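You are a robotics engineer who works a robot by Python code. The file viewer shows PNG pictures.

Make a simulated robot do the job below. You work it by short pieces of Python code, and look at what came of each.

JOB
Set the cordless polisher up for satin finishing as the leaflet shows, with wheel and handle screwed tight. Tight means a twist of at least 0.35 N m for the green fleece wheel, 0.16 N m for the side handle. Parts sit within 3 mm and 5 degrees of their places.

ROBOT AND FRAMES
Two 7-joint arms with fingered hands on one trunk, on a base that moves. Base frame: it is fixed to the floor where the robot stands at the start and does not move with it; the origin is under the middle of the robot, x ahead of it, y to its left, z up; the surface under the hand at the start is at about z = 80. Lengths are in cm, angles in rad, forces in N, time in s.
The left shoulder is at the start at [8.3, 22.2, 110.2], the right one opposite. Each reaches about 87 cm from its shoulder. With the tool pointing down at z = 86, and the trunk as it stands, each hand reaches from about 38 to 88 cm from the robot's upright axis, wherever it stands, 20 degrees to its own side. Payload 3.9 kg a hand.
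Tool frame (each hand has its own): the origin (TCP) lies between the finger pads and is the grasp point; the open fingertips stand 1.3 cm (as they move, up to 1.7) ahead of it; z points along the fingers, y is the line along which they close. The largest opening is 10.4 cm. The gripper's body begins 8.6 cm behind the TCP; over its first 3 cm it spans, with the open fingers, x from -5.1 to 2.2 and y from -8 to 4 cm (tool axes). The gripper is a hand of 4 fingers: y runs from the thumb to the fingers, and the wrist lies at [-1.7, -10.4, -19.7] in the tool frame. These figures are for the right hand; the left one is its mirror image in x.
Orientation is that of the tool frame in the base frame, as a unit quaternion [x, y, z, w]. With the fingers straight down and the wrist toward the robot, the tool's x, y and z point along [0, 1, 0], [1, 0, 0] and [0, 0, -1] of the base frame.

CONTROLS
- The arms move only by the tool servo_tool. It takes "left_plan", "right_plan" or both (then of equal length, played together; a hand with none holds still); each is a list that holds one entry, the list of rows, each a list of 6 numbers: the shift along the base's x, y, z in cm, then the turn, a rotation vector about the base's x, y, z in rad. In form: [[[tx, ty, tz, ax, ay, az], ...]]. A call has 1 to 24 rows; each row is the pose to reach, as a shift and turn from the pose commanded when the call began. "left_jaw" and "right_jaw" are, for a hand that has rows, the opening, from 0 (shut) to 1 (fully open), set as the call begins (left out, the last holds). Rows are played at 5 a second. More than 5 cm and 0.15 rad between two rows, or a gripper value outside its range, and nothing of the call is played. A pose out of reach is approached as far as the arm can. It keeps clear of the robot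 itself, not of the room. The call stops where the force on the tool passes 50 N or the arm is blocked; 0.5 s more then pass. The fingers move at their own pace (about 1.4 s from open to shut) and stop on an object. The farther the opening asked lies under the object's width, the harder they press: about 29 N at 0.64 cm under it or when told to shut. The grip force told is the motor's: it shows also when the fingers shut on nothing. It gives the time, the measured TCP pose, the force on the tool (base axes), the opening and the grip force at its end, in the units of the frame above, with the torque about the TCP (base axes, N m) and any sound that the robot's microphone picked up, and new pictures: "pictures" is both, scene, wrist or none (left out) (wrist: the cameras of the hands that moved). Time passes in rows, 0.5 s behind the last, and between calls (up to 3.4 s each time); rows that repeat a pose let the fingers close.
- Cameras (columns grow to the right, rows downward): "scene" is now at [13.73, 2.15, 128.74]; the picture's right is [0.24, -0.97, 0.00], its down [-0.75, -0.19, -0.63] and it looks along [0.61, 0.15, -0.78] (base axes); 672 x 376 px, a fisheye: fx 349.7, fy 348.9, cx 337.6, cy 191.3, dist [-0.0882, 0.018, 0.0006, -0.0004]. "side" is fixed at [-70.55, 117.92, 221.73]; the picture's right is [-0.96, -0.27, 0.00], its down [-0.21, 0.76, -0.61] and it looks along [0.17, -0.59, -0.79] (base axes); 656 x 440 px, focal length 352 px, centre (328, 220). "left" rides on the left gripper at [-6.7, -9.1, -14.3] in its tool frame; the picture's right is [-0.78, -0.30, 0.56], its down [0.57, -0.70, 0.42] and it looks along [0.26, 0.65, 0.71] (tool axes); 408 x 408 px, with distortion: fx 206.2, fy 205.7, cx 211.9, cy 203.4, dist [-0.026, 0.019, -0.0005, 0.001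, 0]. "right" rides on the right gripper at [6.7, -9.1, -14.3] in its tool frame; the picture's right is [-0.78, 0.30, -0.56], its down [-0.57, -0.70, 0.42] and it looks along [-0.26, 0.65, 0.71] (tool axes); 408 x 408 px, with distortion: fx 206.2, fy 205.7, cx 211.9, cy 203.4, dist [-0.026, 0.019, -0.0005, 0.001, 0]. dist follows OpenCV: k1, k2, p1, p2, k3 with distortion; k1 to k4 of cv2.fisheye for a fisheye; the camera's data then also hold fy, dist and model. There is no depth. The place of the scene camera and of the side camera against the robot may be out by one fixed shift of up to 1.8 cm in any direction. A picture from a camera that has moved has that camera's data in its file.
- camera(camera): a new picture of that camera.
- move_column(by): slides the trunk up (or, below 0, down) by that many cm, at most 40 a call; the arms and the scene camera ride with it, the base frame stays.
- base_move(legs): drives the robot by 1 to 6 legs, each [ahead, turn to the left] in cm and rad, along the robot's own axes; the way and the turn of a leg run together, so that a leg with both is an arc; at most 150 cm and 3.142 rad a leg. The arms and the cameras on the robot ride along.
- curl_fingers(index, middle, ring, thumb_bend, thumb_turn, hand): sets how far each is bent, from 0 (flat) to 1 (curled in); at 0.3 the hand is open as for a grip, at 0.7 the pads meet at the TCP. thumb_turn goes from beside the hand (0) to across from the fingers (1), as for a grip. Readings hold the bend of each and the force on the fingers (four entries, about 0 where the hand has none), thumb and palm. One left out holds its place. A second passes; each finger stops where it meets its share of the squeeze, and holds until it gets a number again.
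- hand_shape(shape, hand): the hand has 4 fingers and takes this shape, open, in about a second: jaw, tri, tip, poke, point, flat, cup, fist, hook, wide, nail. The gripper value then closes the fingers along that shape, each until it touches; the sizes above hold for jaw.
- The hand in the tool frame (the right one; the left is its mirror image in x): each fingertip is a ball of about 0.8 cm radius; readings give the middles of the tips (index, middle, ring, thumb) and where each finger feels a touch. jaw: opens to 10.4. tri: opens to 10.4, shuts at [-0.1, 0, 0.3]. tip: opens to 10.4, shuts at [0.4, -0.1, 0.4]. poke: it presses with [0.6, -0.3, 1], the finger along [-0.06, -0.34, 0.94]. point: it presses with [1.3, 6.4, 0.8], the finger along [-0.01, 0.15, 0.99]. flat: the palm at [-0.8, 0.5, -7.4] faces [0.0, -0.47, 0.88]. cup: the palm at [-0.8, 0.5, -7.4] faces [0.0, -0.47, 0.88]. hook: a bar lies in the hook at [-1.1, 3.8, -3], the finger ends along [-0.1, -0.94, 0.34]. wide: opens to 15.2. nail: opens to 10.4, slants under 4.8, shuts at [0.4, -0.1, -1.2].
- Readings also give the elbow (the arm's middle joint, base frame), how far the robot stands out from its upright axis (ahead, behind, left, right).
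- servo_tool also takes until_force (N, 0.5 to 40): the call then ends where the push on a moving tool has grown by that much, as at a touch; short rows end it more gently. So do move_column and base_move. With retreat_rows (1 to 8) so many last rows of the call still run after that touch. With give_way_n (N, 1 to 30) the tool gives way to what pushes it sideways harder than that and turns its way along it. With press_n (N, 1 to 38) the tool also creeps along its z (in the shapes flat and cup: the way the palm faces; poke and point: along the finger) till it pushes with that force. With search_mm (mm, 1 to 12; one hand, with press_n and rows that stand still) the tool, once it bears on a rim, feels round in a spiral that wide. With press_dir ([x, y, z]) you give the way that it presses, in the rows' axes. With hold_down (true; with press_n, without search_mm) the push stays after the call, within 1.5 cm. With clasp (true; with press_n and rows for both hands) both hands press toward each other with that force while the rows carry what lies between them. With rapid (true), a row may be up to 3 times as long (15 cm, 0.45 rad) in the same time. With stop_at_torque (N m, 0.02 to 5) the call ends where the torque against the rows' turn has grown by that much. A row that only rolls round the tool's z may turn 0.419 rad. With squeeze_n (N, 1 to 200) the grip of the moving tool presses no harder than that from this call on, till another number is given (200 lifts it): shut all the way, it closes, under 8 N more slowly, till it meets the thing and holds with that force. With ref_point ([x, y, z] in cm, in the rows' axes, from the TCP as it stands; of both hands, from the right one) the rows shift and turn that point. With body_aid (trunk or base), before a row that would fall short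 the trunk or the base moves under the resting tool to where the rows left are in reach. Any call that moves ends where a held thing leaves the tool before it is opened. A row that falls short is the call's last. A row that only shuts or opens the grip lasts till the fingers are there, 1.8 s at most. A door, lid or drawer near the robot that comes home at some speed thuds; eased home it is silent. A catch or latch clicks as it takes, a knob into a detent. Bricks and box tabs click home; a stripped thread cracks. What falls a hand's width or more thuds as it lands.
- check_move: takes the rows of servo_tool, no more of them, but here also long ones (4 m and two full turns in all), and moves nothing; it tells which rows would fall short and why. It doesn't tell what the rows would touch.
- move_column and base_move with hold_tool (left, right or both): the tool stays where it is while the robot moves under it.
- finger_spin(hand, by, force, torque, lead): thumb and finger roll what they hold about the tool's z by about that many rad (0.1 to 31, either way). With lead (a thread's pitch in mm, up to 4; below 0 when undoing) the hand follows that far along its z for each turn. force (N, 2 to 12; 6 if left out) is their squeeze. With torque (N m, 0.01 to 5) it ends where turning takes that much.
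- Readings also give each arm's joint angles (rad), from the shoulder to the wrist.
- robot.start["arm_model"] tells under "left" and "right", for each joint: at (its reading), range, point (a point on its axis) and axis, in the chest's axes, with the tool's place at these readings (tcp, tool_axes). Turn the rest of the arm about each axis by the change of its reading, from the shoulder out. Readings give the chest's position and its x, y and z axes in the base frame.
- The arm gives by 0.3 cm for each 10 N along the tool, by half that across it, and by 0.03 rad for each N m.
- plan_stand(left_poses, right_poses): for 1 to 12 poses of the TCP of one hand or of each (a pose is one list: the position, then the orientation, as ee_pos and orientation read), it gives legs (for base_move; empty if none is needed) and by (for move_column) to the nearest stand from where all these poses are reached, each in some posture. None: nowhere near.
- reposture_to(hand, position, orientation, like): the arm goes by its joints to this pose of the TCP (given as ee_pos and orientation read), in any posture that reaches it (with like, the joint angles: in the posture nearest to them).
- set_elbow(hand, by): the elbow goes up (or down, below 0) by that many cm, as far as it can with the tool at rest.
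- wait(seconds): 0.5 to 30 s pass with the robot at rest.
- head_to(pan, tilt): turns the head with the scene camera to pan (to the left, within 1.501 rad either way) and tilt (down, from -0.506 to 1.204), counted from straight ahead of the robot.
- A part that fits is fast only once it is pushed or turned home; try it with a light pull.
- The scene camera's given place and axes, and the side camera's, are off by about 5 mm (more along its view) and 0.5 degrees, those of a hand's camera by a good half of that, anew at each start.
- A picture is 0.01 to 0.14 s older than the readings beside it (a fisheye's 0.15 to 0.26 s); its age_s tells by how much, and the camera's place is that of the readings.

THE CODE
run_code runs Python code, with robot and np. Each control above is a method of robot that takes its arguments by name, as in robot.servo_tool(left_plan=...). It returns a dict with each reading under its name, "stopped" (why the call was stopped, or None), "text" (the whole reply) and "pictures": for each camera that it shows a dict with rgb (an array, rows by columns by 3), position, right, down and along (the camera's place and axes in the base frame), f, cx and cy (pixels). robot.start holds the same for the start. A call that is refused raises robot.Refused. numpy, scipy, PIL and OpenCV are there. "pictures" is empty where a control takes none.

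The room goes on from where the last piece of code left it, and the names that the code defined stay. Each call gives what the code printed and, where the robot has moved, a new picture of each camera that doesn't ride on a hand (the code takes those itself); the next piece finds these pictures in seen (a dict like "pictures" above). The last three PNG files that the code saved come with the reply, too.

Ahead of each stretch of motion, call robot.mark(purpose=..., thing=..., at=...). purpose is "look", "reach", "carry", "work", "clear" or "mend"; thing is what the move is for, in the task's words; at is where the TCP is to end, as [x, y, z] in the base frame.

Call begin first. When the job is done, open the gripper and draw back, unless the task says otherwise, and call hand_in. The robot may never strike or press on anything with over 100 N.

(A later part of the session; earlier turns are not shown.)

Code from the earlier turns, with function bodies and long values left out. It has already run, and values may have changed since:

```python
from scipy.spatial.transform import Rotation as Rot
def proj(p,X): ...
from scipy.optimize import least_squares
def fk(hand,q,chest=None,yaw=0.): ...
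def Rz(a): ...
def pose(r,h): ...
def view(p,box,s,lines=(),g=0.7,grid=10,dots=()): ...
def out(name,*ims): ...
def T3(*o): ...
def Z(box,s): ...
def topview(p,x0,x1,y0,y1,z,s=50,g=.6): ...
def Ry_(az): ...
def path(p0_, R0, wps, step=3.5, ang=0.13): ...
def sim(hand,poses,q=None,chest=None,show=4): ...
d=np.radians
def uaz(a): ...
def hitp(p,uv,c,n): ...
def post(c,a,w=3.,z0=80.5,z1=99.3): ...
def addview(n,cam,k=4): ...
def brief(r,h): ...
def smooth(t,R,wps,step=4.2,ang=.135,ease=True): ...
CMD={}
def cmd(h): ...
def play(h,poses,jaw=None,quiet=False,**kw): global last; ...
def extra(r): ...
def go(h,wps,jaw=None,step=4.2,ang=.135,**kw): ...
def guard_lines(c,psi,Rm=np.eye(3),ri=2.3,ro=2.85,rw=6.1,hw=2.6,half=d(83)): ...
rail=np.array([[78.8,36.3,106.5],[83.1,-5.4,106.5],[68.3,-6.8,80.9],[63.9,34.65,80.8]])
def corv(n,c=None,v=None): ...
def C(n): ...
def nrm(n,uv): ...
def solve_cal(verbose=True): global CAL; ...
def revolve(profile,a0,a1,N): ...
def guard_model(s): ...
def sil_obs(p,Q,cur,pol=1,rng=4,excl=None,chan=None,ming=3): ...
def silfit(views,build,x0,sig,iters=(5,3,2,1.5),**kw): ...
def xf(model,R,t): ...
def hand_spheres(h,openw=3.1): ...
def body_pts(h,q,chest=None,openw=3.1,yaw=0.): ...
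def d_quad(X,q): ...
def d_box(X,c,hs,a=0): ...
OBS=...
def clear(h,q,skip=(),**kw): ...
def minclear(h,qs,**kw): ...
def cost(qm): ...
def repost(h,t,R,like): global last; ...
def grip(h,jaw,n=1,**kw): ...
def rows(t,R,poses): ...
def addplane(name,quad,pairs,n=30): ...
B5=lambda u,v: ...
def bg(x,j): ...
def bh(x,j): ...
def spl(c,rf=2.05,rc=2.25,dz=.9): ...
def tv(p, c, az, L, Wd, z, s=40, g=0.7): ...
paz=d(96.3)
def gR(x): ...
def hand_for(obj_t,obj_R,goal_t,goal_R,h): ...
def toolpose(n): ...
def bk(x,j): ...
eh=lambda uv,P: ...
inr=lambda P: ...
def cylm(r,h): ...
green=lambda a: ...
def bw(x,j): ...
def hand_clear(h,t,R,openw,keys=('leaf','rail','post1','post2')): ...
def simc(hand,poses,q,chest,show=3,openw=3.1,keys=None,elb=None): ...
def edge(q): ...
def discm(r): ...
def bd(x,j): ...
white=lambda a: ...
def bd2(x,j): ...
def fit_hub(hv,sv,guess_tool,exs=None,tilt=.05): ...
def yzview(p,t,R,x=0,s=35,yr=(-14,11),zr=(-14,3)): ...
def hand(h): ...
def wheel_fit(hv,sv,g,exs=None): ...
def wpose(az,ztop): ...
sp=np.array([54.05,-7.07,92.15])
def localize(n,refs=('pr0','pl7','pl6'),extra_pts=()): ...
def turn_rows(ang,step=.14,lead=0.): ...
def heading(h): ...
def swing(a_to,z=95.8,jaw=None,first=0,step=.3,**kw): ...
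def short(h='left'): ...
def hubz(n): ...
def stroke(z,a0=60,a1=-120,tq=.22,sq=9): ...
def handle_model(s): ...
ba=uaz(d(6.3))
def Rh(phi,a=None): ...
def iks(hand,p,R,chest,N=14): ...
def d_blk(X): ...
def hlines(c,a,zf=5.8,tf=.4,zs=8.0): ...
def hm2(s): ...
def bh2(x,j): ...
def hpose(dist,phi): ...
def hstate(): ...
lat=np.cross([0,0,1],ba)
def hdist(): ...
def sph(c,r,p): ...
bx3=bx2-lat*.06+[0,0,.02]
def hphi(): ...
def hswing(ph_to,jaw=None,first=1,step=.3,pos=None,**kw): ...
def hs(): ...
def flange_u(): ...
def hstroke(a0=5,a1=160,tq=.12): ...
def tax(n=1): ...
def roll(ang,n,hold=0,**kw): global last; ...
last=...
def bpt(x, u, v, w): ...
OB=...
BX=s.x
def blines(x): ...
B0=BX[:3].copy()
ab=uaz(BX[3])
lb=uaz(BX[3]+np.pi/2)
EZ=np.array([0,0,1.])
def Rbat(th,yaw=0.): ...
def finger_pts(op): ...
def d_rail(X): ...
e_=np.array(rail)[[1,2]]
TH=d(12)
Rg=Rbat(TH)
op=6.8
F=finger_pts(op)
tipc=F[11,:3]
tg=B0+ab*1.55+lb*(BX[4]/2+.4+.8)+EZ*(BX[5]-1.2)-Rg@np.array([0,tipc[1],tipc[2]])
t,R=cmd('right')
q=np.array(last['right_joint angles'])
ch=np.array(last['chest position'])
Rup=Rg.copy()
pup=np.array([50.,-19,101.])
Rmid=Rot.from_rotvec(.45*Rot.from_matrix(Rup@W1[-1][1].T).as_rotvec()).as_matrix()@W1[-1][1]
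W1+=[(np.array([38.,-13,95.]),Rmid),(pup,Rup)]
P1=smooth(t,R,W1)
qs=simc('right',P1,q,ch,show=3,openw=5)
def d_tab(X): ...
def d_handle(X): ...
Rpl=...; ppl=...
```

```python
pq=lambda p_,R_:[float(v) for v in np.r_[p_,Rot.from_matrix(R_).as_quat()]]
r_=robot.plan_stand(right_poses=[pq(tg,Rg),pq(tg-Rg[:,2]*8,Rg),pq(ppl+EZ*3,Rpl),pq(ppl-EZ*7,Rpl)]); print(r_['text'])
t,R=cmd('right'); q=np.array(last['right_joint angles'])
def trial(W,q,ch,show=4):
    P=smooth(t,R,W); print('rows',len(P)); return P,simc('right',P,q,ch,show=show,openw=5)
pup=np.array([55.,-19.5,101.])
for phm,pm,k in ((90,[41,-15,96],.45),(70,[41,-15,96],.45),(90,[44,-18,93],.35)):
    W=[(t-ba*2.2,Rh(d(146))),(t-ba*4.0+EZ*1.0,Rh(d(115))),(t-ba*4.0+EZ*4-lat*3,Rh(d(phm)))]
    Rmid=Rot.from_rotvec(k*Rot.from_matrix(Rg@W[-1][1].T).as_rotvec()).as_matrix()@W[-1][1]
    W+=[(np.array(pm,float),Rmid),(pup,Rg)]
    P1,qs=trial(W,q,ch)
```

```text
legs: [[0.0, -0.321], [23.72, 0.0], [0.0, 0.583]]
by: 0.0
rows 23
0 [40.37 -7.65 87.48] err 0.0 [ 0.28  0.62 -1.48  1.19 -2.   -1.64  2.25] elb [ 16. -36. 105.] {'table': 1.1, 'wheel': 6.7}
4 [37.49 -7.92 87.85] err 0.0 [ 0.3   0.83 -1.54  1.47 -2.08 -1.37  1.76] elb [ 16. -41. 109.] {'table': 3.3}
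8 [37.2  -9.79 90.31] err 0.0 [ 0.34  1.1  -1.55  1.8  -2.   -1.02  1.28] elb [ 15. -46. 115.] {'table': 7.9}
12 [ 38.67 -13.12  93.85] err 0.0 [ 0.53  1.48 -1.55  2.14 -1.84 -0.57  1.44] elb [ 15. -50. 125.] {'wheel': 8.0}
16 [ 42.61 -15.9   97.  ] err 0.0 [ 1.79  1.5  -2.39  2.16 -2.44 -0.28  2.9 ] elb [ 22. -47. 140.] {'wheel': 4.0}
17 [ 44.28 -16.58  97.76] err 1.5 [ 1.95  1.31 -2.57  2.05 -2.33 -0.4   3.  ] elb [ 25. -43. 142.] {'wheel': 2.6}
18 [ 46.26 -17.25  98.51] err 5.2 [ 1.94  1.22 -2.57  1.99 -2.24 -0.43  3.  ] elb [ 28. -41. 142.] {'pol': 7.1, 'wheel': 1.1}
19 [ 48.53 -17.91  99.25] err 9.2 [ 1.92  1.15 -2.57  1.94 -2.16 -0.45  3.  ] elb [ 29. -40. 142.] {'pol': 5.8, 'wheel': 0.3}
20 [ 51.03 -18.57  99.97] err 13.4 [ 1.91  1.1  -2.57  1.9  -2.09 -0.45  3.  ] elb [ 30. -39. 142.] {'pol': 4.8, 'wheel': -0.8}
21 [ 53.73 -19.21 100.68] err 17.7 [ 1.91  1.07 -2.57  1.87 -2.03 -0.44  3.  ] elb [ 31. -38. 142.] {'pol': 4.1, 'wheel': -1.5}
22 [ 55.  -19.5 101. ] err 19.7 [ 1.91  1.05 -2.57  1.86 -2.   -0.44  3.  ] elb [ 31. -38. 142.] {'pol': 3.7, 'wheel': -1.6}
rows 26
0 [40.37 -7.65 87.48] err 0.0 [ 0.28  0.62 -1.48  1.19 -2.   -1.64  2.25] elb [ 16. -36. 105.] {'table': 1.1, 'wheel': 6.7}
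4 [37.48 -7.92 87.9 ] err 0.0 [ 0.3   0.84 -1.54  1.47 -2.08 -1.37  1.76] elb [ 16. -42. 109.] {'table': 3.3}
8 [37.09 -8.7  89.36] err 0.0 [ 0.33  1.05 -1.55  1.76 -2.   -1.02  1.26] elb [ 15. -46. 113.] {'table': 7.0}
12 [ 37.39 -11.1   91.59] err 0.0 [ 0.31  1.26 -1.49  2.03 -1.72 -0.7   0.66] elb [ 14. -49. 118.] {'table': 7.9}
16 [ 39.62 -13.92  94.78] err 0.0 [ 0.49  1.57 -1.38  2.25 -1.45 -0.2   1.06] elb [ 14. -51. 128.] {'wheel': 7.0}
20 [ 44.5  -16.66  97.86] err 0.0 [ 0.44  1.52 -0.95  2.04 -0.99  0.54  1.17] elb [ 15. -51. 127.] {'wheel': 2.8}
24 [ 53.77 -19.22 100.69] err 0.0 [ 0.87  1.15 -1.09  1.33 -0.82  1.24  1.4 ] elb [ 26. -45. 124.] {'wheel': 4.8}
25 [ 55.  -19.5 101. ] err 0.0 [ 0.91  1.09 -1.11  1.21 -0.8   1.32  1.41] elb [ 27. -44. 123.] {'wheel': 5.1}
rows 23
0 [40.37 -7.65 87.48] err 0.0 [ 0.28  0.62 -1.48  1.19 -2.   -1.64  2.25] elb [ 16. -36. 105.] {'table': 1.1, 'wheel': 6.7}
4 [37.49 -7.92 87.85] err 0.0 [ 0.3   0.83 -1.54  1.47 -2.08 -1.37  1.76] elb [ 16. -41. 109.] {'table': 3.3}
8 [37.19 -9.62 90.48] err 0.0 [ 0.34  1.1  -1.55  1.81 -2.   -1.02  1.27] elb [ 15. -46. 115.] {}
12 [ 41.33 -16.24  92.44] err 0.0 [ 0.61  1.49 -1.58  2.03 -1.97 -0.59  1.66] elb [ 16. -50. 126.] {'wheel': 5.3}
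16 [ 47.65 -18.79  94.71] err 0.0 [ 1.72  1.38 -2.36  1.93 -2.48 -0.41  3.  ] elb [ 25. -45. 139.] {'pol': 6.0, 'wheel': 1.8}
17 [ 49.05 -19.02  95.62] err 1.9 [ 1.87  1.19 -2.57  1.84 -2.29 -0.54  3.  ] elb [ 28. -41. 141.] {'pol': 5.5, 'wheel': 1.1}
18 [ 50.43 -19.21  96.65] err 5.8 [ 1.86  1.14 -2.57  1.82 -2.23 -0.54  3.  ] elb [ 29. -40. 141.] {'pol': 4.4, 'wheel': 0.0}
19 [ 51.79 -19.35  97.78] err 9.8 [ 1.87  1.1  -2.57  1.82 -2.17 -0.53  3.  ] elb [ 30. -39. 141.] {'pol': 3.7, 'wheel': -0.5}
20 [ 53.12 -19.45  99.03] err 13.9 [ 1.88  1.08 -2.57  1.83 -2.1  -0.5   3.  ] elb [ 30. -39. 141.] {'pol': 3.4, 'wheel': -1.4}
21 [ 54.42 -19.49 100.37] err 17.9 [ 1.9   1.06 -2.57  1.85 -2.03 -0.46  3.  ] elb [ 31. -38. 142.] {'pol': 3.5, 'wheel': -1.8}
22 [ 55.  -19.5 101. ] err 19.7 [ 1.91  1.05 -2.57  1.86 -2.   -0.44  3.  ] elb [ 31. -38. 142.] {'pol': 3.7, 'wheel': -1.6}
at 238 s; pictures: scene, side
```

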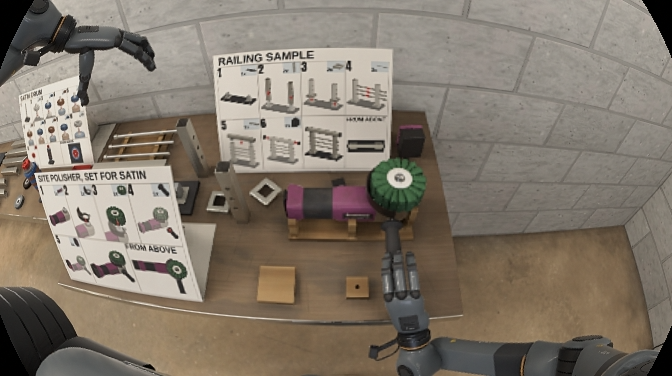

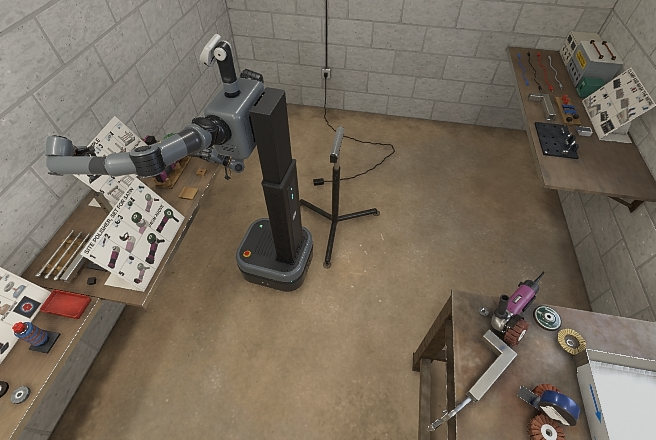

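```python
W=[(t-ba*2.2,Rh(d(146))),(t-ba*4.0+EZ*1.0,Rh(d(115))),(t-ba*3.6+EZ*4.5-lat*4,Rh(d(66)))]
Rmid=Rot.from_rotvec(.45*Rot.from_matrix(Rg@W[-1][1].T).as_rotvec()).as_matrix()@W[-1][1]
W+=[(np.array([42,-17,97.]),Rmid),(pup,Rg)]
P1,qs=trial(W,q,ch,show=3)
for fw_ in (16,18,20):
    o=np.array([fw_,0,0.])
    W2=[(tg-Rg[:,2]*6,Rg),(tg,Rg),(tg-Rg[:,2]*5,Rg),(np.array([69,-13,103.]),Rz(d(-15))@Rg),(np.array([62,-4,107.]),Rz(d(-45))@Rg),(np.array([55,8,105.]),Rz(d(-75))@Rg),(ppl+EZ*3,Rpl),(ppl,Rpl),(ppl-EZ*7,Rpl)]
    seq=P1[1::2]+[P1[-1]]+[(p_-o,R_) for p_,R_ in W2]
    print(fw_,len(seq),robot.check_move(right_plan=[rows(t,R,seq)])['text'][:900])
    P2=smooth(pup+o,Rg,W2[:2]); q2=simc('right',P2,qs[-1],ch+o,show=30,openw=6.8)
    P3=smooth(tg,Rg,W2[2:]); q3=simc('right',P3,q2[-1],ch+o,show=4,openw=5.7)
```

```text
rows 26
0 [40.35 -7.65 87.48] err 0.0 [ 0.28  0.62 -1.48  1.19 -2.   -1.64  2.24] elb [ 16. -36. 105.] {'table': 1.1, 'wheel': 6.7}
3 [37.94 -7.89 87.66] err 0.0 [ 0.29  0.79 -1.53  1.4  -2.08 -1.45  1.87] elb [ 15. -40. 108.] {'table': 2.6}
6 [37.05 -8.07 88.61] err 0.0 [ 0.32  0.95 -1.56  1.63 -2.06 -1.18  1.49] elb [ 16. -44. 111.] {'table': 5.2}
9 [37.31 -9.59 90.04] err 0.0 [ 0.34  1.13 -1.54  1.85 -1.94 -0.91  1.1 ] elb [ 15. -47. 115.] {'table': 7.6}
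12 [ 37.87 -11.93  91.96] err 0.0 [ 0.31  1.29 -1.49  2.05 -1.69 -0.69  0.58] elb [ 13. -49. 119.] {'table': 8.0}
15 [ 39.51 -14.8   94.64] err 0.0 [ 0.44  1.56 -1.41  2.25 -1.46 -0.33  0.86] elb [ 13. -51. 127.] {'wheel': 7.4}
18 [ 42.42 -17.2   97.27] err 0.0 [ 0.16  1.6  -0.82  2.2  -1.09  0.26  0.95] elb [ 11. -51. 128.] {'wheel': 4.5}
21 [ 47.15 -18.63  99.24] err 0.0 [ 0.5   1.45 -0.89  1.88 -0.97  0.78  1.25] elb [ 16. -50. 126.] {'wheel': 3.4}
24 [ 53.87 -19.46 100.81] err 0.0 [ 0.84  1.13 -1.03  1.32 -0.86  1.27  1.41] elb [ 25. -45. 123.] {'wheel': 5.0}
25 [ 55.  -19.5 101. ] err 0.0 [ 0.88  1.07 -1.05  1.2  -0.84  1.34  1.43] elb [ 27. -44. 123.] {'wheel': 5.1}
16 23 right hand would fall short: row 19, 20, 21, 22, 23 (row 19: joint 7 at its end (1 is at the shoulder); short by 0.9 cm and 0.035 rad; another posture of the arm reaches the last pose; with body_aid the robot looks for a place from which the rows are in reach)
right fingertips at the last pose, as now bent (base frame): [[37.1, 18.3, 89.5], [37.3, 16.4, 89.6], [37.0, 14.4, 89.8], [33.6, 17.2, 88.8]]
0 [ 72.28 -18.2   99.65] err 0.0 [ 0.91  1.   -1.08  1.13 -0.85  1.34  1.41] elb [ 44. -42. 122.] {'rail': 7.7}
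5 [ 75.44 -12.34  85.67] err 0.0 [ 0.93  0.54 -1.2   0.52 -0.84  1.3   1.14] elb [ 48. -31. 115.] {'rail': 0.8, 'table': 3.4}
0 [ 75.62 -12.95  87.9 ] err 0.0 [ 0.93  0.6  -1.18  0.62 -0.85  1.3   1.19] elb [ 48. -33. 116.] {'rail': 1.6, 'table': 5.7}
4 [ 69.3  -13.03 102.73] err 0.0 [ 0.85  1.16 -1.04  1.53 -0.89  0.99  1.78] elb [ 41. -45. 124.] {'rail': 7.3}
8 [ 62.3   -4.44 106.99] err 0.0 [ 1.67  1.37 -1.89  2.1  -1.36  0.24  3.  ] elb [ 41. -45. 139.] {}
12 [ 55.27   7.43 105.15] err 0.0 [ 2.29  0.55 -2.31  2.45  0.3  -0.92  2.55] elb [ 47. -21. 150.] {}
16 [51.36 17.28 95.39] err 0.0 [ 2.02 -0.04 -2.03  2.03  0.84 -1.34  2.68] elb [ 49.  -7. 138.] {'post1': 5.1, 'pol': 3.0}
18 [51.36 17.28 89.5 ] err 0.0 [ 1.84 -0.13 -2.13  1.89  0.73 -1.37  2.69] elb [ 50.  -6. 132.] {'leaf': 7.6, 'post1': 4.6, 'table': 7.3, 'pol': -0.4}
18 23 right hand would fall short: row 20, 21, 22, 23 (row 20: joint 5, 7 at its end (1 is at the shoulder); short by 5.7 cm and 0.227 rad; another posture of the arm reaches the last pose; with body_aid the robot looks for a place from which the rows are in reach)
right fingertips at the last pose, as now bent (base frame): [[35.1, 18.3, 89.5], [35.3, 16.4, 89.6], [35.0, 14.4, 89.8], [31.6, 17.2, 88.8]]
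0 [ 73.76 -18.17  99.57] err 0.0 [ 0.9   1.01 -1.07  1.15 -0.85  1.33  1.42] elb [ 46. -42. 122.] {'rail': 7.1}
5 [ 75.44 -12.34  85.67] err 0.0 [ 0.87  0.64 -1.18  0.72 -0.87  1.24  1.2 ] elb [ 49. -34. 115.] {'rail': 0.8, 'table': 3.4}
0 [ 75.62 -12.95  87.9 ] err 0.0 [ 0.88  0.69 -1.17  0.79 -0.87  1.25  1.24] elb [ 49. -35. 116.] {'rail': 1.6, 'table': 5.7}
4 [ 69.3  -13.03 102.73] err 0.0 [ 0.81  1.21 -1.03  1.61 -0.9   0.96  1.79] elb [ 42. -46. 124.] {'rail': 7.3}
8 [ 62.3   -4.44 106.99] err 0.0 [ 1.94  1.34 -2.21  2.17 -1.29  0.1   3.  ] elb [ 43. -43. 143.] {}
12 [ 55.27   7.43 105.15] err 0.0 [ 2.23  0.57 -2.26  2.5   0.33 -1.01  2.5 ] elb [ 50. -22. 149.] {}
16 [51.36 17.28 95.39] err 0.0 [ 1.97 -0.05 -1.99  2.06  0.83 -1.43  2.68] elb [ 52.  -7. 137.] {'post1': 5.1, 'pol': 3.0}
18 [51.36 17.28 89.5 ] err 0.0 [ 1.8  -0.14 -2.11  1.92  0.72 -1.43  2.69] elb [ 52.  -7. 131.] {'leaf': 7.6, 'post1': 4.6, 'table': 7.3, 'pol': -0.4}
20 23 right hand would fall short: row 20, 21, 22, 23 (row 20: joint 5, 7 at its end (1 is at the shoulder); short by 6.0 cm and 0.244 rad; another posture of the arm reaches the last pose; with body_aid the robot looks for a place from which the rows are in reach)
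right fingertips at the last pose, as now bent (base frame): [[33.1, 18.3, 89.5], [33.3, 16.4, 89.6], [33.0, 14.4, 89.8], [29.6, 17.2, 88.8]]
0 [ 75.22 -18.15  99.53] err 0.0 [ 0.88  1.03 -1.07  1.18 -0.85  1.32  1.42] elb [ 48. -43. 122.] {'rail': 6.7}
5 [ 75.44 -12.34  85.67] err 0.0 [ 0.82  0.71 -1.17  0.87 -0.89  1.19  1.24] elb [ 50. -36. 115.] {'rail': 0.8, 'table': 3.4}
0 [ 75.62 -12.95  87.9 ] err 0.0 [ 0.83  0.76 -1.16  0.93 -0.89  1.2   1.28] elb [ 49. -37. 116.] {'rail': 1.6, 'table': 5.7}
4 [ 69.3  -13.03 102.73] err 0.0 [ 0.77  1.26 -1.02  1.7  -0.9   0.93  1.81] elb [ 43. -47. 124.] {'rail': 7.3}
8 [ 62.3   -4.44 106.99] err 0.0 [ 2.12  1.3  -2.44  2.25 -1.11 -0.04  2.85] elb [ 45. -42. 146.] {}
12 [ 55.27   7.43 105.15] err 0.0 [ 2.63  0.3  -2.38  2.51  0.27 -0.83  2.98] elb [ 44. -12. 155.] {}
16 [51.36 17.28 95.39] err 0.0 [ 2.29 -0.18 -2.    2.09  1.   -1.23  2.86] elb [ 48.  -2. 142.] {'post1': 5.1, 'pol': 3.0}
18 [51.36 17.28 89.5 ] err 0.0 [ 2.03 -0.27 -2.11  1.95  0.87 -1.32  2.85] elb [ 50.  -2. 135.] {'leaf': 7.6, 'post1': 4.6, 'table': 7.3, 'pol': -0.4}
at 238 s; pictures: scene, side
```

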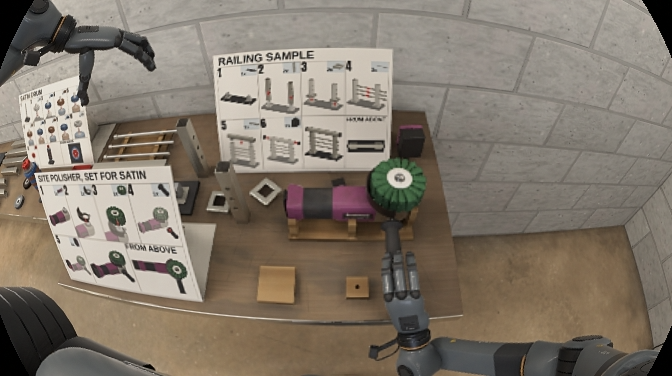

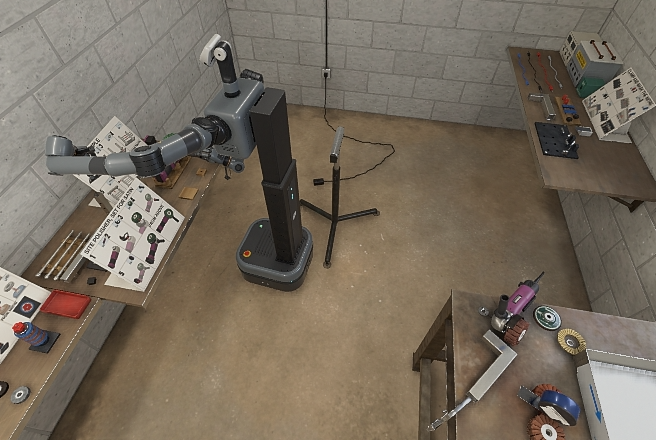

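```python
o=np.array([18,0,0.])
P2=smooth(pup+o,Rg,[(tg-Rg[:,2]*6,Rg),(tg,Rg)]); q2=simc('right',P2,qs[-1],ch+o,show=30,openw=6.8)
pl_up=np.array([72.,-15,105.])
P3=smooth(tg,Rg,[(tg-Rg[:,2]*5,Rg),(pl_up,Rz(d(-15))@Rg)]); q3=simc('right',P3,q2[-1],ch+o,show=30,openw=5.7)
for nm,chx,ox in (('stay',ch+o,0*o),('back',ch,o)):
    print(nm)
    sol=[s_ for s_ in iks('right',ppl+EZ*3,Rpl,chx,N=24) if s_[6]>0 and s_[5]<0]
    sol.sort(key=lambda v:v[0]); 
    for s_ in sol: print('  ',s_,fk('right',s_,chx)[2][3].round(0))
    qe=min(sol,key=lambda v:abs(v[0]-.8))
    for u in np.linspace(0,1,7):
        qq=q3[-1]*(1-u)+qe*u; t_,R_,P_=fk('right',qq,chx); D=R_@Rg.T
        print(t_,'rel rot',np.degrees(Rot.from_matrix(D).as_euler('zyx')).round(0),P_[3].round(0))
```

```text
0 [ 73.76 -18.17  99.57] err 0.0 [ 0.9   1.01 -1.07  1.15 -0.85  1.33  1.42] elb [ 46. -42. 122.] {'rail': 7.1}
5 [ 75.44 -12.34  85.67] err 0.0 [ 0.87  0.64 -1.18  0.72 -0.87  1.24  1.2 ] elb [ 49. -34. 115.] {'rail': 0.8, 'table': 3.4}
0 [ 75.61 -12.83  87.83] err 0.0 [ 0.88  0.69 -1.17  0.79 -0.87  1.24  1.24] elb [ 49. -35. 116.] {'rail': 1.5, 'table': 5.7}
5 [ 72. -15. 105.] err 0.0 [ 0.86  1.2  -1.01  1.51 -0.87  1.04  1.78] elb [ 43. -46. 125.] {'rail': 7.6}
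stay
   [-0.01 -0.18 -1.34  1.83 -0.84 -1.6   1.01] [ 26. -14. 101.]
   [ 0.31 -0.07 -1.41  1.87 -0.57 -1.78  1.23] [ 34. -17. 102.]
   [ 1.69  0.1  -1.83  2.11  0.69 -1.68  2.42] [ 55. -13. 131.]
[ 72. -15. 105.] rel rot [-15.   0.   0.] [ 43. -46. 125.]
[ 73.59  -2.89 100.55] rel rot [-23.  -9.  12.] [ 44. -43. 119.]
[73.11  6.77 98.53] rel rot [-34. -16.  20.] [ 44. -39. 113.]
[70.83 13.27 97.7 ] rel rot [-50. -20.  21.] [ 43. -34. 108.]
[66.54 16.82 97.34] rel rot [-68. -20.  16.] [ 41. -28. 105.]
[59.96 18.   97.63] rel rot [-84. -13.   8.] [ 37. -23. 102.]
[51.36 17.28 99.5 ] rel rot [-95.  -0.  -0.] [ 34. -17. 102.]
back
   [ 0.5  -0.16 -0.99  1.54 -0.41 -1.46  1.03] [ 21. -14. 105.]
   [ 1.02  0.19 -1.38  1.67  0.15 -1.53  1.57] [ 33. -21. 114.]
   [ 1.36  0.27 -1.63  1.73  0.43 -1.43  1.87] [ 37. -20. 123.]
[ 54. -15. 105.] rel rot [-15.   0.   0.] [ 25. -46. 125.]
[ 59.12  -3.81 107.38] rel rot [-25.  -8.  15.] [ 28. -43. 122.]
[ 62.84   4.39 109.64] rel rot [-39. -14.  25.] [ 30. -39. 119.]
[ 64.69  10.07 109.69] rel rot [-55. -17.  27.] [ 32. -35. 118.]
[ 63.69  14.05 107.1 ] rel rot [-72. -15.  23.] [ 33. -30. 116.]
[ 59.14  16.59 103.01] rel rot [-86.  -9.  13.] [ 34. -25. 115.]
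[51.36 17.28 99.5 ] rel rot [-95.   0.  -0.] [ 33. -21. 114.]
at 238 s; pictures: none, as the robot has not moved
```

```python
t,R=cmd('right')
Wa=[(t-ba*2.2,Rh(d(148))),(t-ba*4.0+EZ*.8,Rh(d(122)))]
Pa=[(t,R)]+smooth(t,R,Wa)
Wb=[(t-ba*3.6+EZ*4.5-lat*4,Rh(d(64)))]
Rmid=Rot.from_rotvec(.45*Rot.from_matrix(Rg@Wb[-1][1].T).as_rotvec()).as_matrix()@Wb[-1][1]
Wb+=[(np.array([42,-17,97.]),Rmid),(pup,Rg)]
Pb=smooth(*Pa[-1],Wb); print(len(Pa),len(Pb))
robot.mark(purpose='clear',thing='side handle',at=[float(v) for v in Pa[-1][0]])
play('right',Pa,jaw=.42,quiet=True,squeeze_n=200); short('right')
t,R=cmd('right')
ck=robot.check_move(right_plan=[rows(t,R,Pb)]); print(ck['text'][:200])
if not last['stopped'] and 'every row is in reach' in ck['text']:
    robot.mark(purpose='reach',thing='battery',at=[float(v) for v in tg])
    play('right',Pb,jaw=.65,quiet=True); short('right'); print(last['right_elbow'],last['chest position'])
addview('p35','scene'); addview('pr14','right'); addview('pl38','left')
out('a.png',view(C('pr14'),(0,0,408,408),2),view(C('pl38'),(280,40,408,210),5))
```

```text
8 21
t 241.2 pos [36.98, -7.99, 88.21] head 96 F [0.1, 0.1, 0.7] T [-0.02, -0.03, 0.02] open 4.29 ff [0.1, 0.1, 0.0, 0.0, 0.1, 0.0] q [0.314, 0.885, -1.569, 1.538, -2.065, -1.318, 1.649] None
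  >> right joints allow a turn about the tool's z of: [1.571, -4.189]
every row is in reach
right fingertips at the last pose, as now bent (base frame): [[53.6, -16.6, 101.3], [55.5, -16.4, 101.2], [57.6, -16.0, 101.6], [55.6, -22.3, 100.1]]
t 246.4 pos [55.07, -19.34, 101.2] head 101 F [0.4, -0.3, -0.9] T [-0.01, -0.04, 0.01] open 6.85 ff [0.1, 0.0, 0.0, 0.1, 0.1, 0.0] q [0.885, 1.077, -1.052, 1.211, -0.841, 1.337, 1.436] None
  >> right joints allow a turn about the tool's z of: [1.222, -4.712]
[27.17, -43.48, 122.59] [0.1, -0.01, 129.05]
at 246 s; pictures: scene, side, a.png
```

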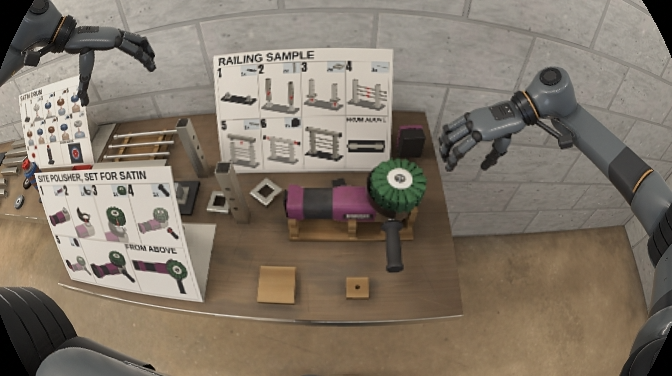

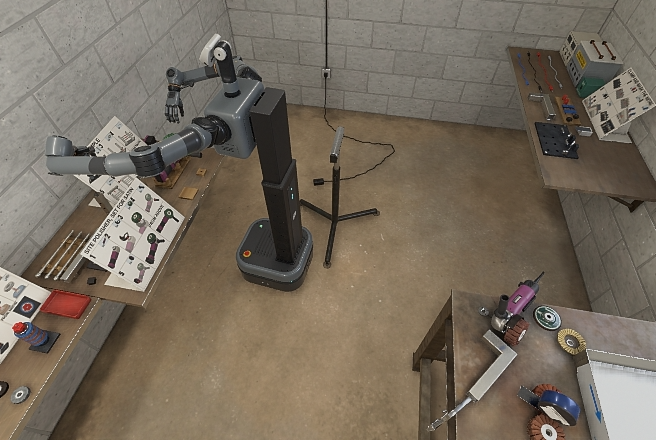

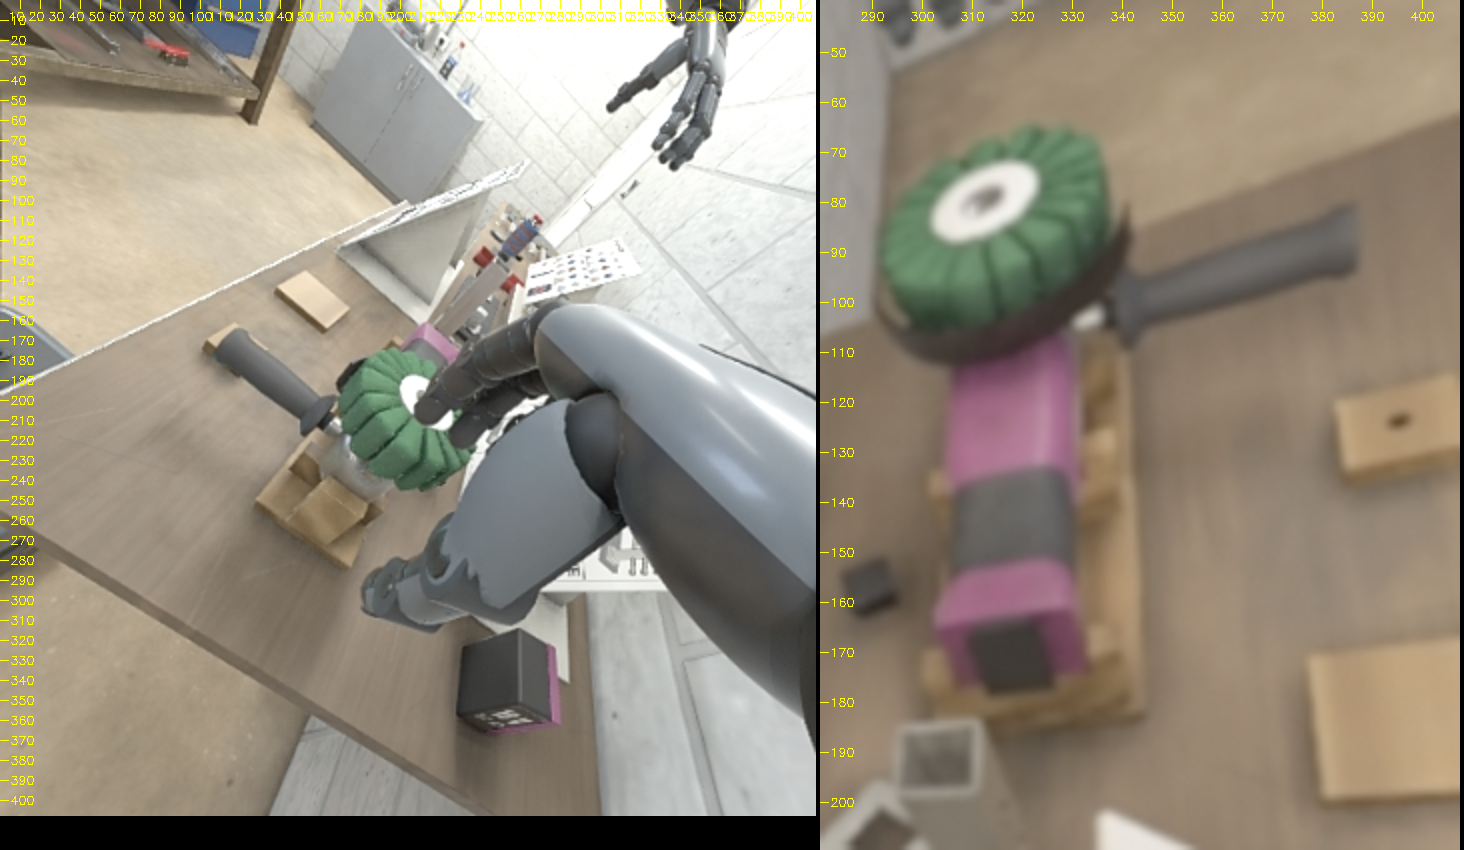

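```python
for n_ in ('p35','pl38'): localize(n_)
t,R=pose(last,'right'); F=finger_pts(6.85); X=F[:,:3]@R.T+t
p=C('p35')
L=[sph(X[i],F[i,3],p) for i in (0,3,7,11,15,19,23,27,31,35)]
print(last['right_fingertips'])
out('a.png',view(p,(430,85,540,180),9,L),view(C('pr14'),(215,285,300,380),8,blines(BX)+[np.linspace(e_[0],e_[1],20)]))
out('b.png',view(C('pr14'),(125,180,200,250),12))
```

```text
p35 110 drot mrad [ 0.01  0.12 -0.09] dpos [ 0.08 -0.   -0.12] res 0.08415428626030065
pl38 90 drot mrad [-0.14  0.07 -0.17] dpos [ 0.05 -0.08 -0.03] res 0.06702768679724613
[[1.04, 4.14, 0.38], [-1.1, 4.02, 0.44], [-3.3, 4.18, 0.05], [-0.04, -4.28, 0.34]]
at 246 s; pictures: a.png, b.png
```

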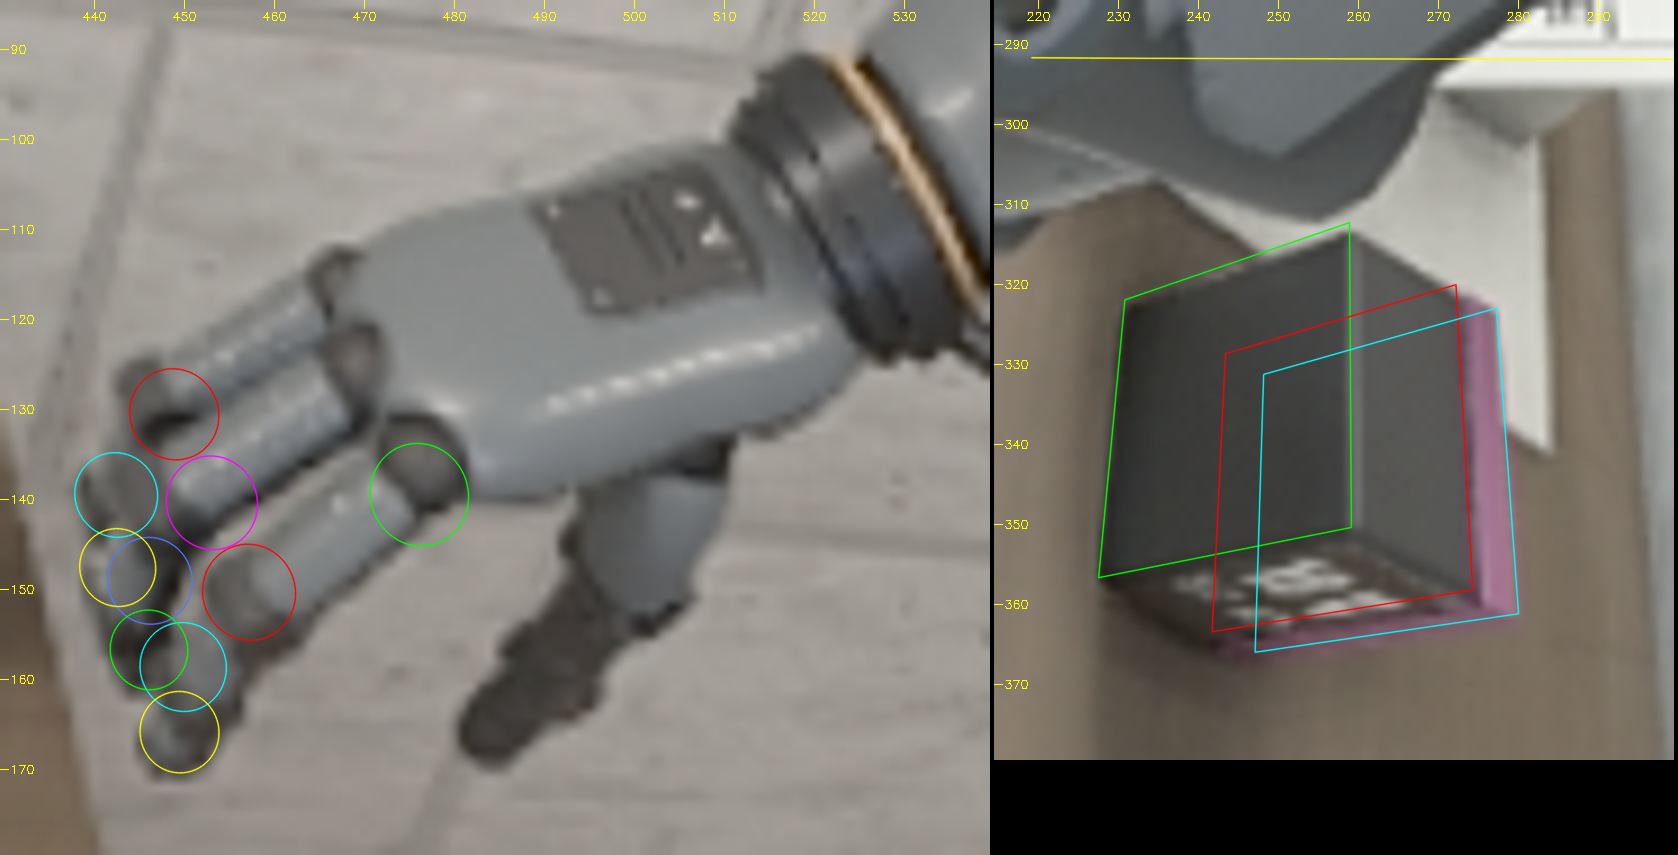

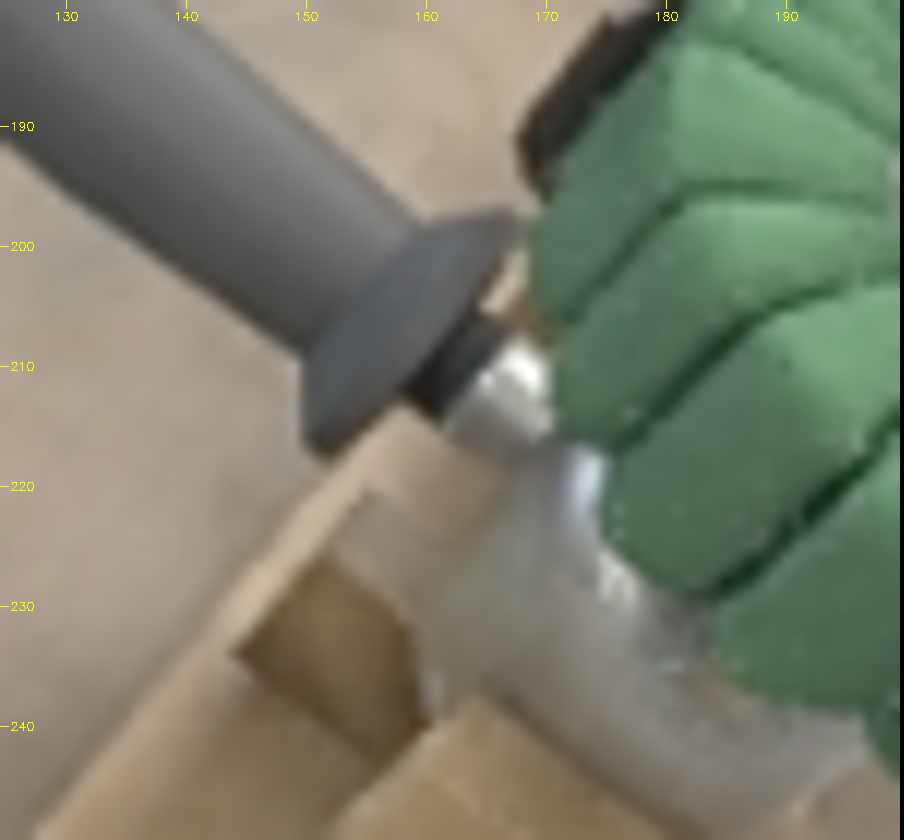

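```python
last=robot.base_move(legs=[[18,0]]); CMD.clear(); short('right'); print(last['robot x, y, heading'],last['chest position'],last['left_ee_pos'])
addview('p36','scene'); addview('pr15','right'); addview('pl39','left')
for n_ in ('p36','pr15','pl39'): localize(n_)
out('a.png',view(C('pr15'),(0,0,408,408),2,blines(BX)+[np.linspace(e_[0],e_[1],20)]),view(C('p36'),(370,110,520,260),5,blines(BX)+[np.linspace(e_[0],e_[1],20)]))
out('b.png',view(C('pl39'),(0,0,408,408),2))
```

```text
t 248.5 pos [72.83, -19.41, 101.13] head 101 F [-0.4, 0.5, -0.2] T [0.0, 0.02, -0.01] open 6.85 ff [0.0, 0.1, 0.0, 0.0, 0.0, 0.0] q [0.885, 1.077, -1.052, 1.21, -0.84, 1.339, 1.438] None
[17.65, 0.33, 0.001] [17.85, 0.07, 128.97] [69.79, 42.19, 119.71]
p36 114 drot mrad [ 0.12  0.28 -0.28] dpos [ 0.04  0.   -0.09] res 0.0896872855366837
pr15 45 drot mrad [-0.07  0.07  0.84] dpos [-0.03  0.11 -0.01] res 0.07558037201872027
pl39 114 drot mrad [ 0.49  1.16 -0.52] dpos [ 0.   -0.05  0.04] res 0.08801426360420805
at 249 s; pictures: scene, side, a.png, b.png
```

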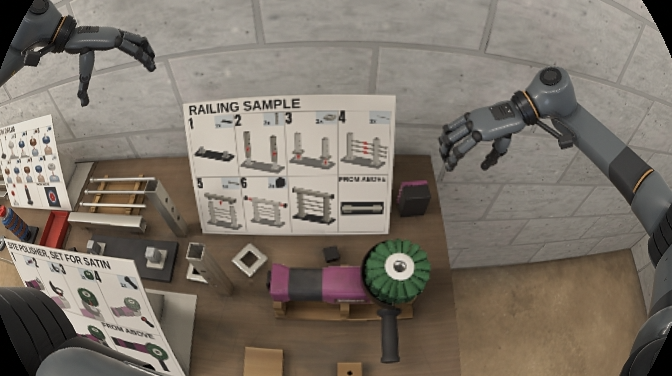

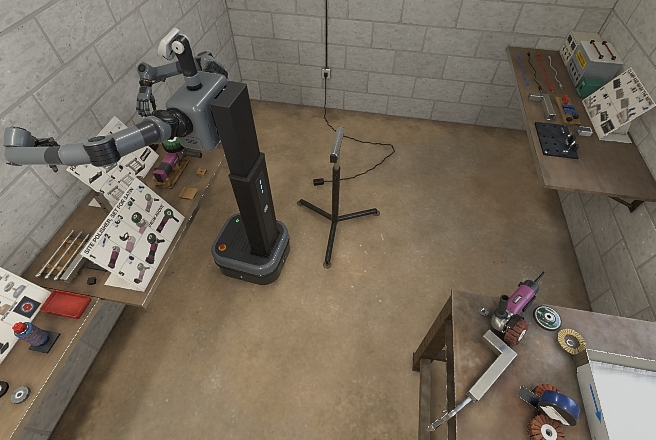

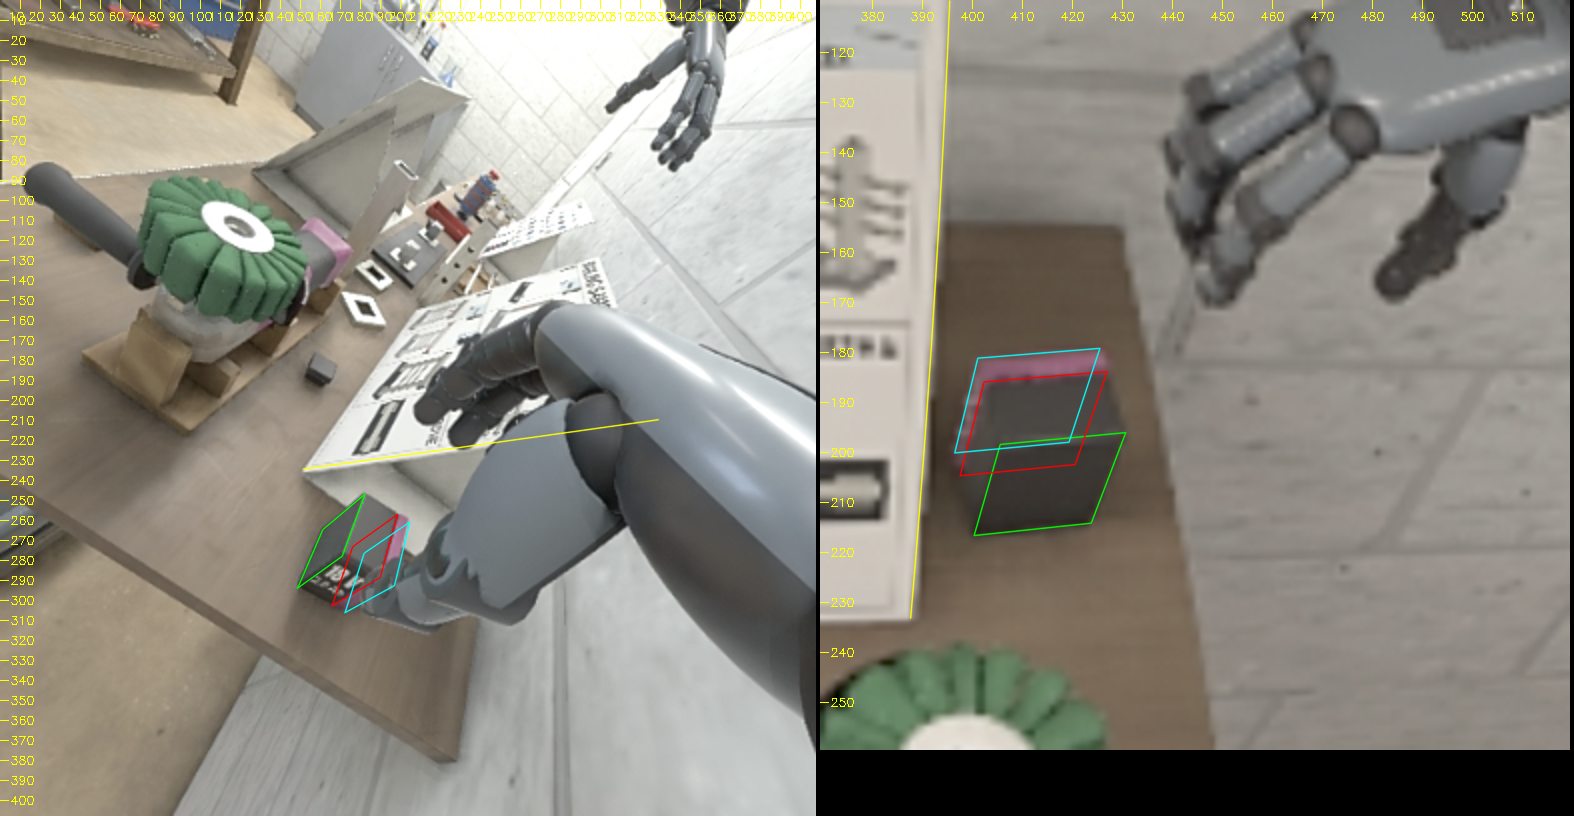

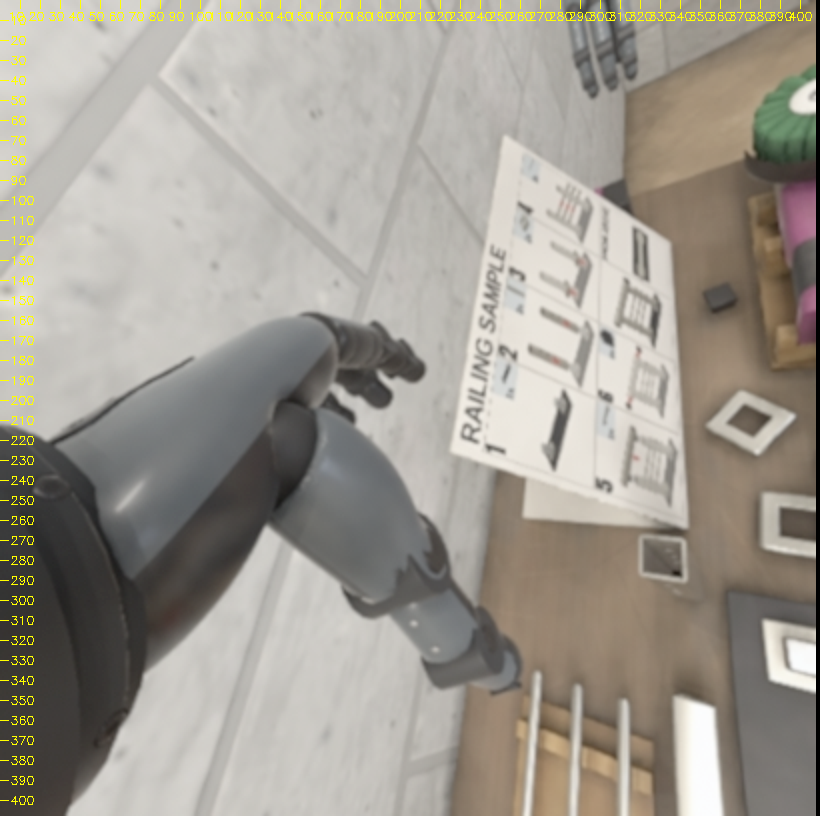

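```python
OB2=OB+[('pr14',(259,313.3),0,1,1),('pr14',(230.7,322.3),0,1,0),('pr14',(227.3,357),0,-1,0),('pr14',(259,351.3),0,-1,1),('pr14',(277.7,323),2,1,1),('pr14',(280,361.3),2,-1,1),('pr14',(273,320.7),1,1,1)]
CV={n_:C(n_) for n_ in set(o[0] for o in OB2)}
s=least_squares(lambda x:np.concatenate([proj(CV[n_],bpt(x,u,v,w))-uv for n_,uv,u,v,w in OB2]),BX,loss='soft_l1',f_scale=.5)
BX=s.x; print(BX,np.degrees(BX[3]),np.abs(s.fun).mean())
B0=BX[:3].copy(); ab=uaz(BX[3]); lb=uaz(BX[3]+np.pi/2); Rg=Rbat(TH)
tipc=np.array([0,4.1,.4])
tg=B0+ab*1.55+lb*(BX[4]/2+.42+.8)+EZ*(BX[5]-1.25)-Rg@tipc; print(tg,'thumb gap',-((tg+Rg@[0,-4.28,.34]-B0)@lb)-BX[4]/2-.8)
hov=tg+EZ*3.6-lb*.35
t,R=cmd('right')
P2=smooth(t,R,[(tg+EZ*8-lb*2,Rg),(hov,Rg)],step=3.6)
F=finger_pts(6.85)
for p_,R_ in P2+[(tg+EZ*2,Rg),(tg,Rg)]:
    X=F[:,:3]@R_.T+p_; print(p_,round(float((d_rail(X)-F[:,3]).min()),2),'thumb z over top %.1f'%((p_+R_@[0,-4.28,.34])[2]-.8-B0[2]-BX[5]))
ck=robot.check_move(right_plan=[rows(t,R,P2+[(tg,Rg)])]); print(ck['text'][:200])
if 'every row is in reach' in ck['text']:
    play('right',P2,quiet=True); short('right'); print(last['chest position'])
    addview('p37','scene'); addview('pr16','right')
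    for n_ in ('p37','pr16'): localize(n_)
    t,R=pose(last,'right'); T4=np.array(last['right_fingertips'])@R.T+t
    out('a.png',view(C('pr16'),(130,150,300,320),5,blines(BX)+[np.linspace(e_[0],e_[1],20)]+[sph(x_,.8,C('pr16')) for x_ in T4[[0,3]]]),view(C('p37'),(375,140,455,225),10,blines(BX)+[np.linspace(e_[0],e_[1],20)]+[sph(x_,.8,C('p37')) for x_ in T4[[0,3]]]))
```

```text
[ 73.93 -12.52  80.01   0.2    5.67   7.33   3.37   4.57] 11.509550980989118 0.358061177423399
[ 75.45 -12.25  85.63] thumb gap 0.52143993962561
[ 73.87 -18.14  99.75] 7.12 thumb z over top 10.4
[ 75.26 -16.1   97.01] 4.22 thumb z over top 7.7
[ 75.84 -14.42  94.05] 2.36 thumb z over top 4.7
[ 75.75 -13.08  90.8 ] 1.2 thumb z over top 1.4
[ 75.52 -12.59  89.23] 0.88 thumb z over top -0.1
[ 75.45 -12.25  87.63] 0.59 thumb z over top -1.7
[ 75.45 -12.25  85.63] 0.69 thumb z over top -3.7
every row is in reach
right fingertips at the last pose, as now bent (base frame): [[73.5, -8.5, 86.1], [75.6, -8.0, 86.1], [77.8, -7.6, 86.6], [76.2, -16.3, 84.5]]
t 250.0 pos [75.59, -12.71, 89.06] head 101 F [0.0, 0.7, -0.3] T [0.03, 0.06, -0.01] open 6.85 ff [0.0, 0.1, 0.0, 0.0, 0.0, 0.0] q [0.89, 0.705, -1.159, 0.815, -0.88, 1.25, 1.265] None
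  >> right joints allow a turn about the tool's z of: [1.047, -0.698]
[17.83, 0.08, 128.97]
p37 114 drot mrad [-0.06  0.3  -0.3 ] dpos [-0.   -0.01 -0.05] res 0.09218729716764075
pr16 86 drot mrad [1.05 1.07 1.66] dpos [-0.1   0.12 -0.04] res 0.08344826804202654
at 250 s; pictures: scene, side, a.png
```

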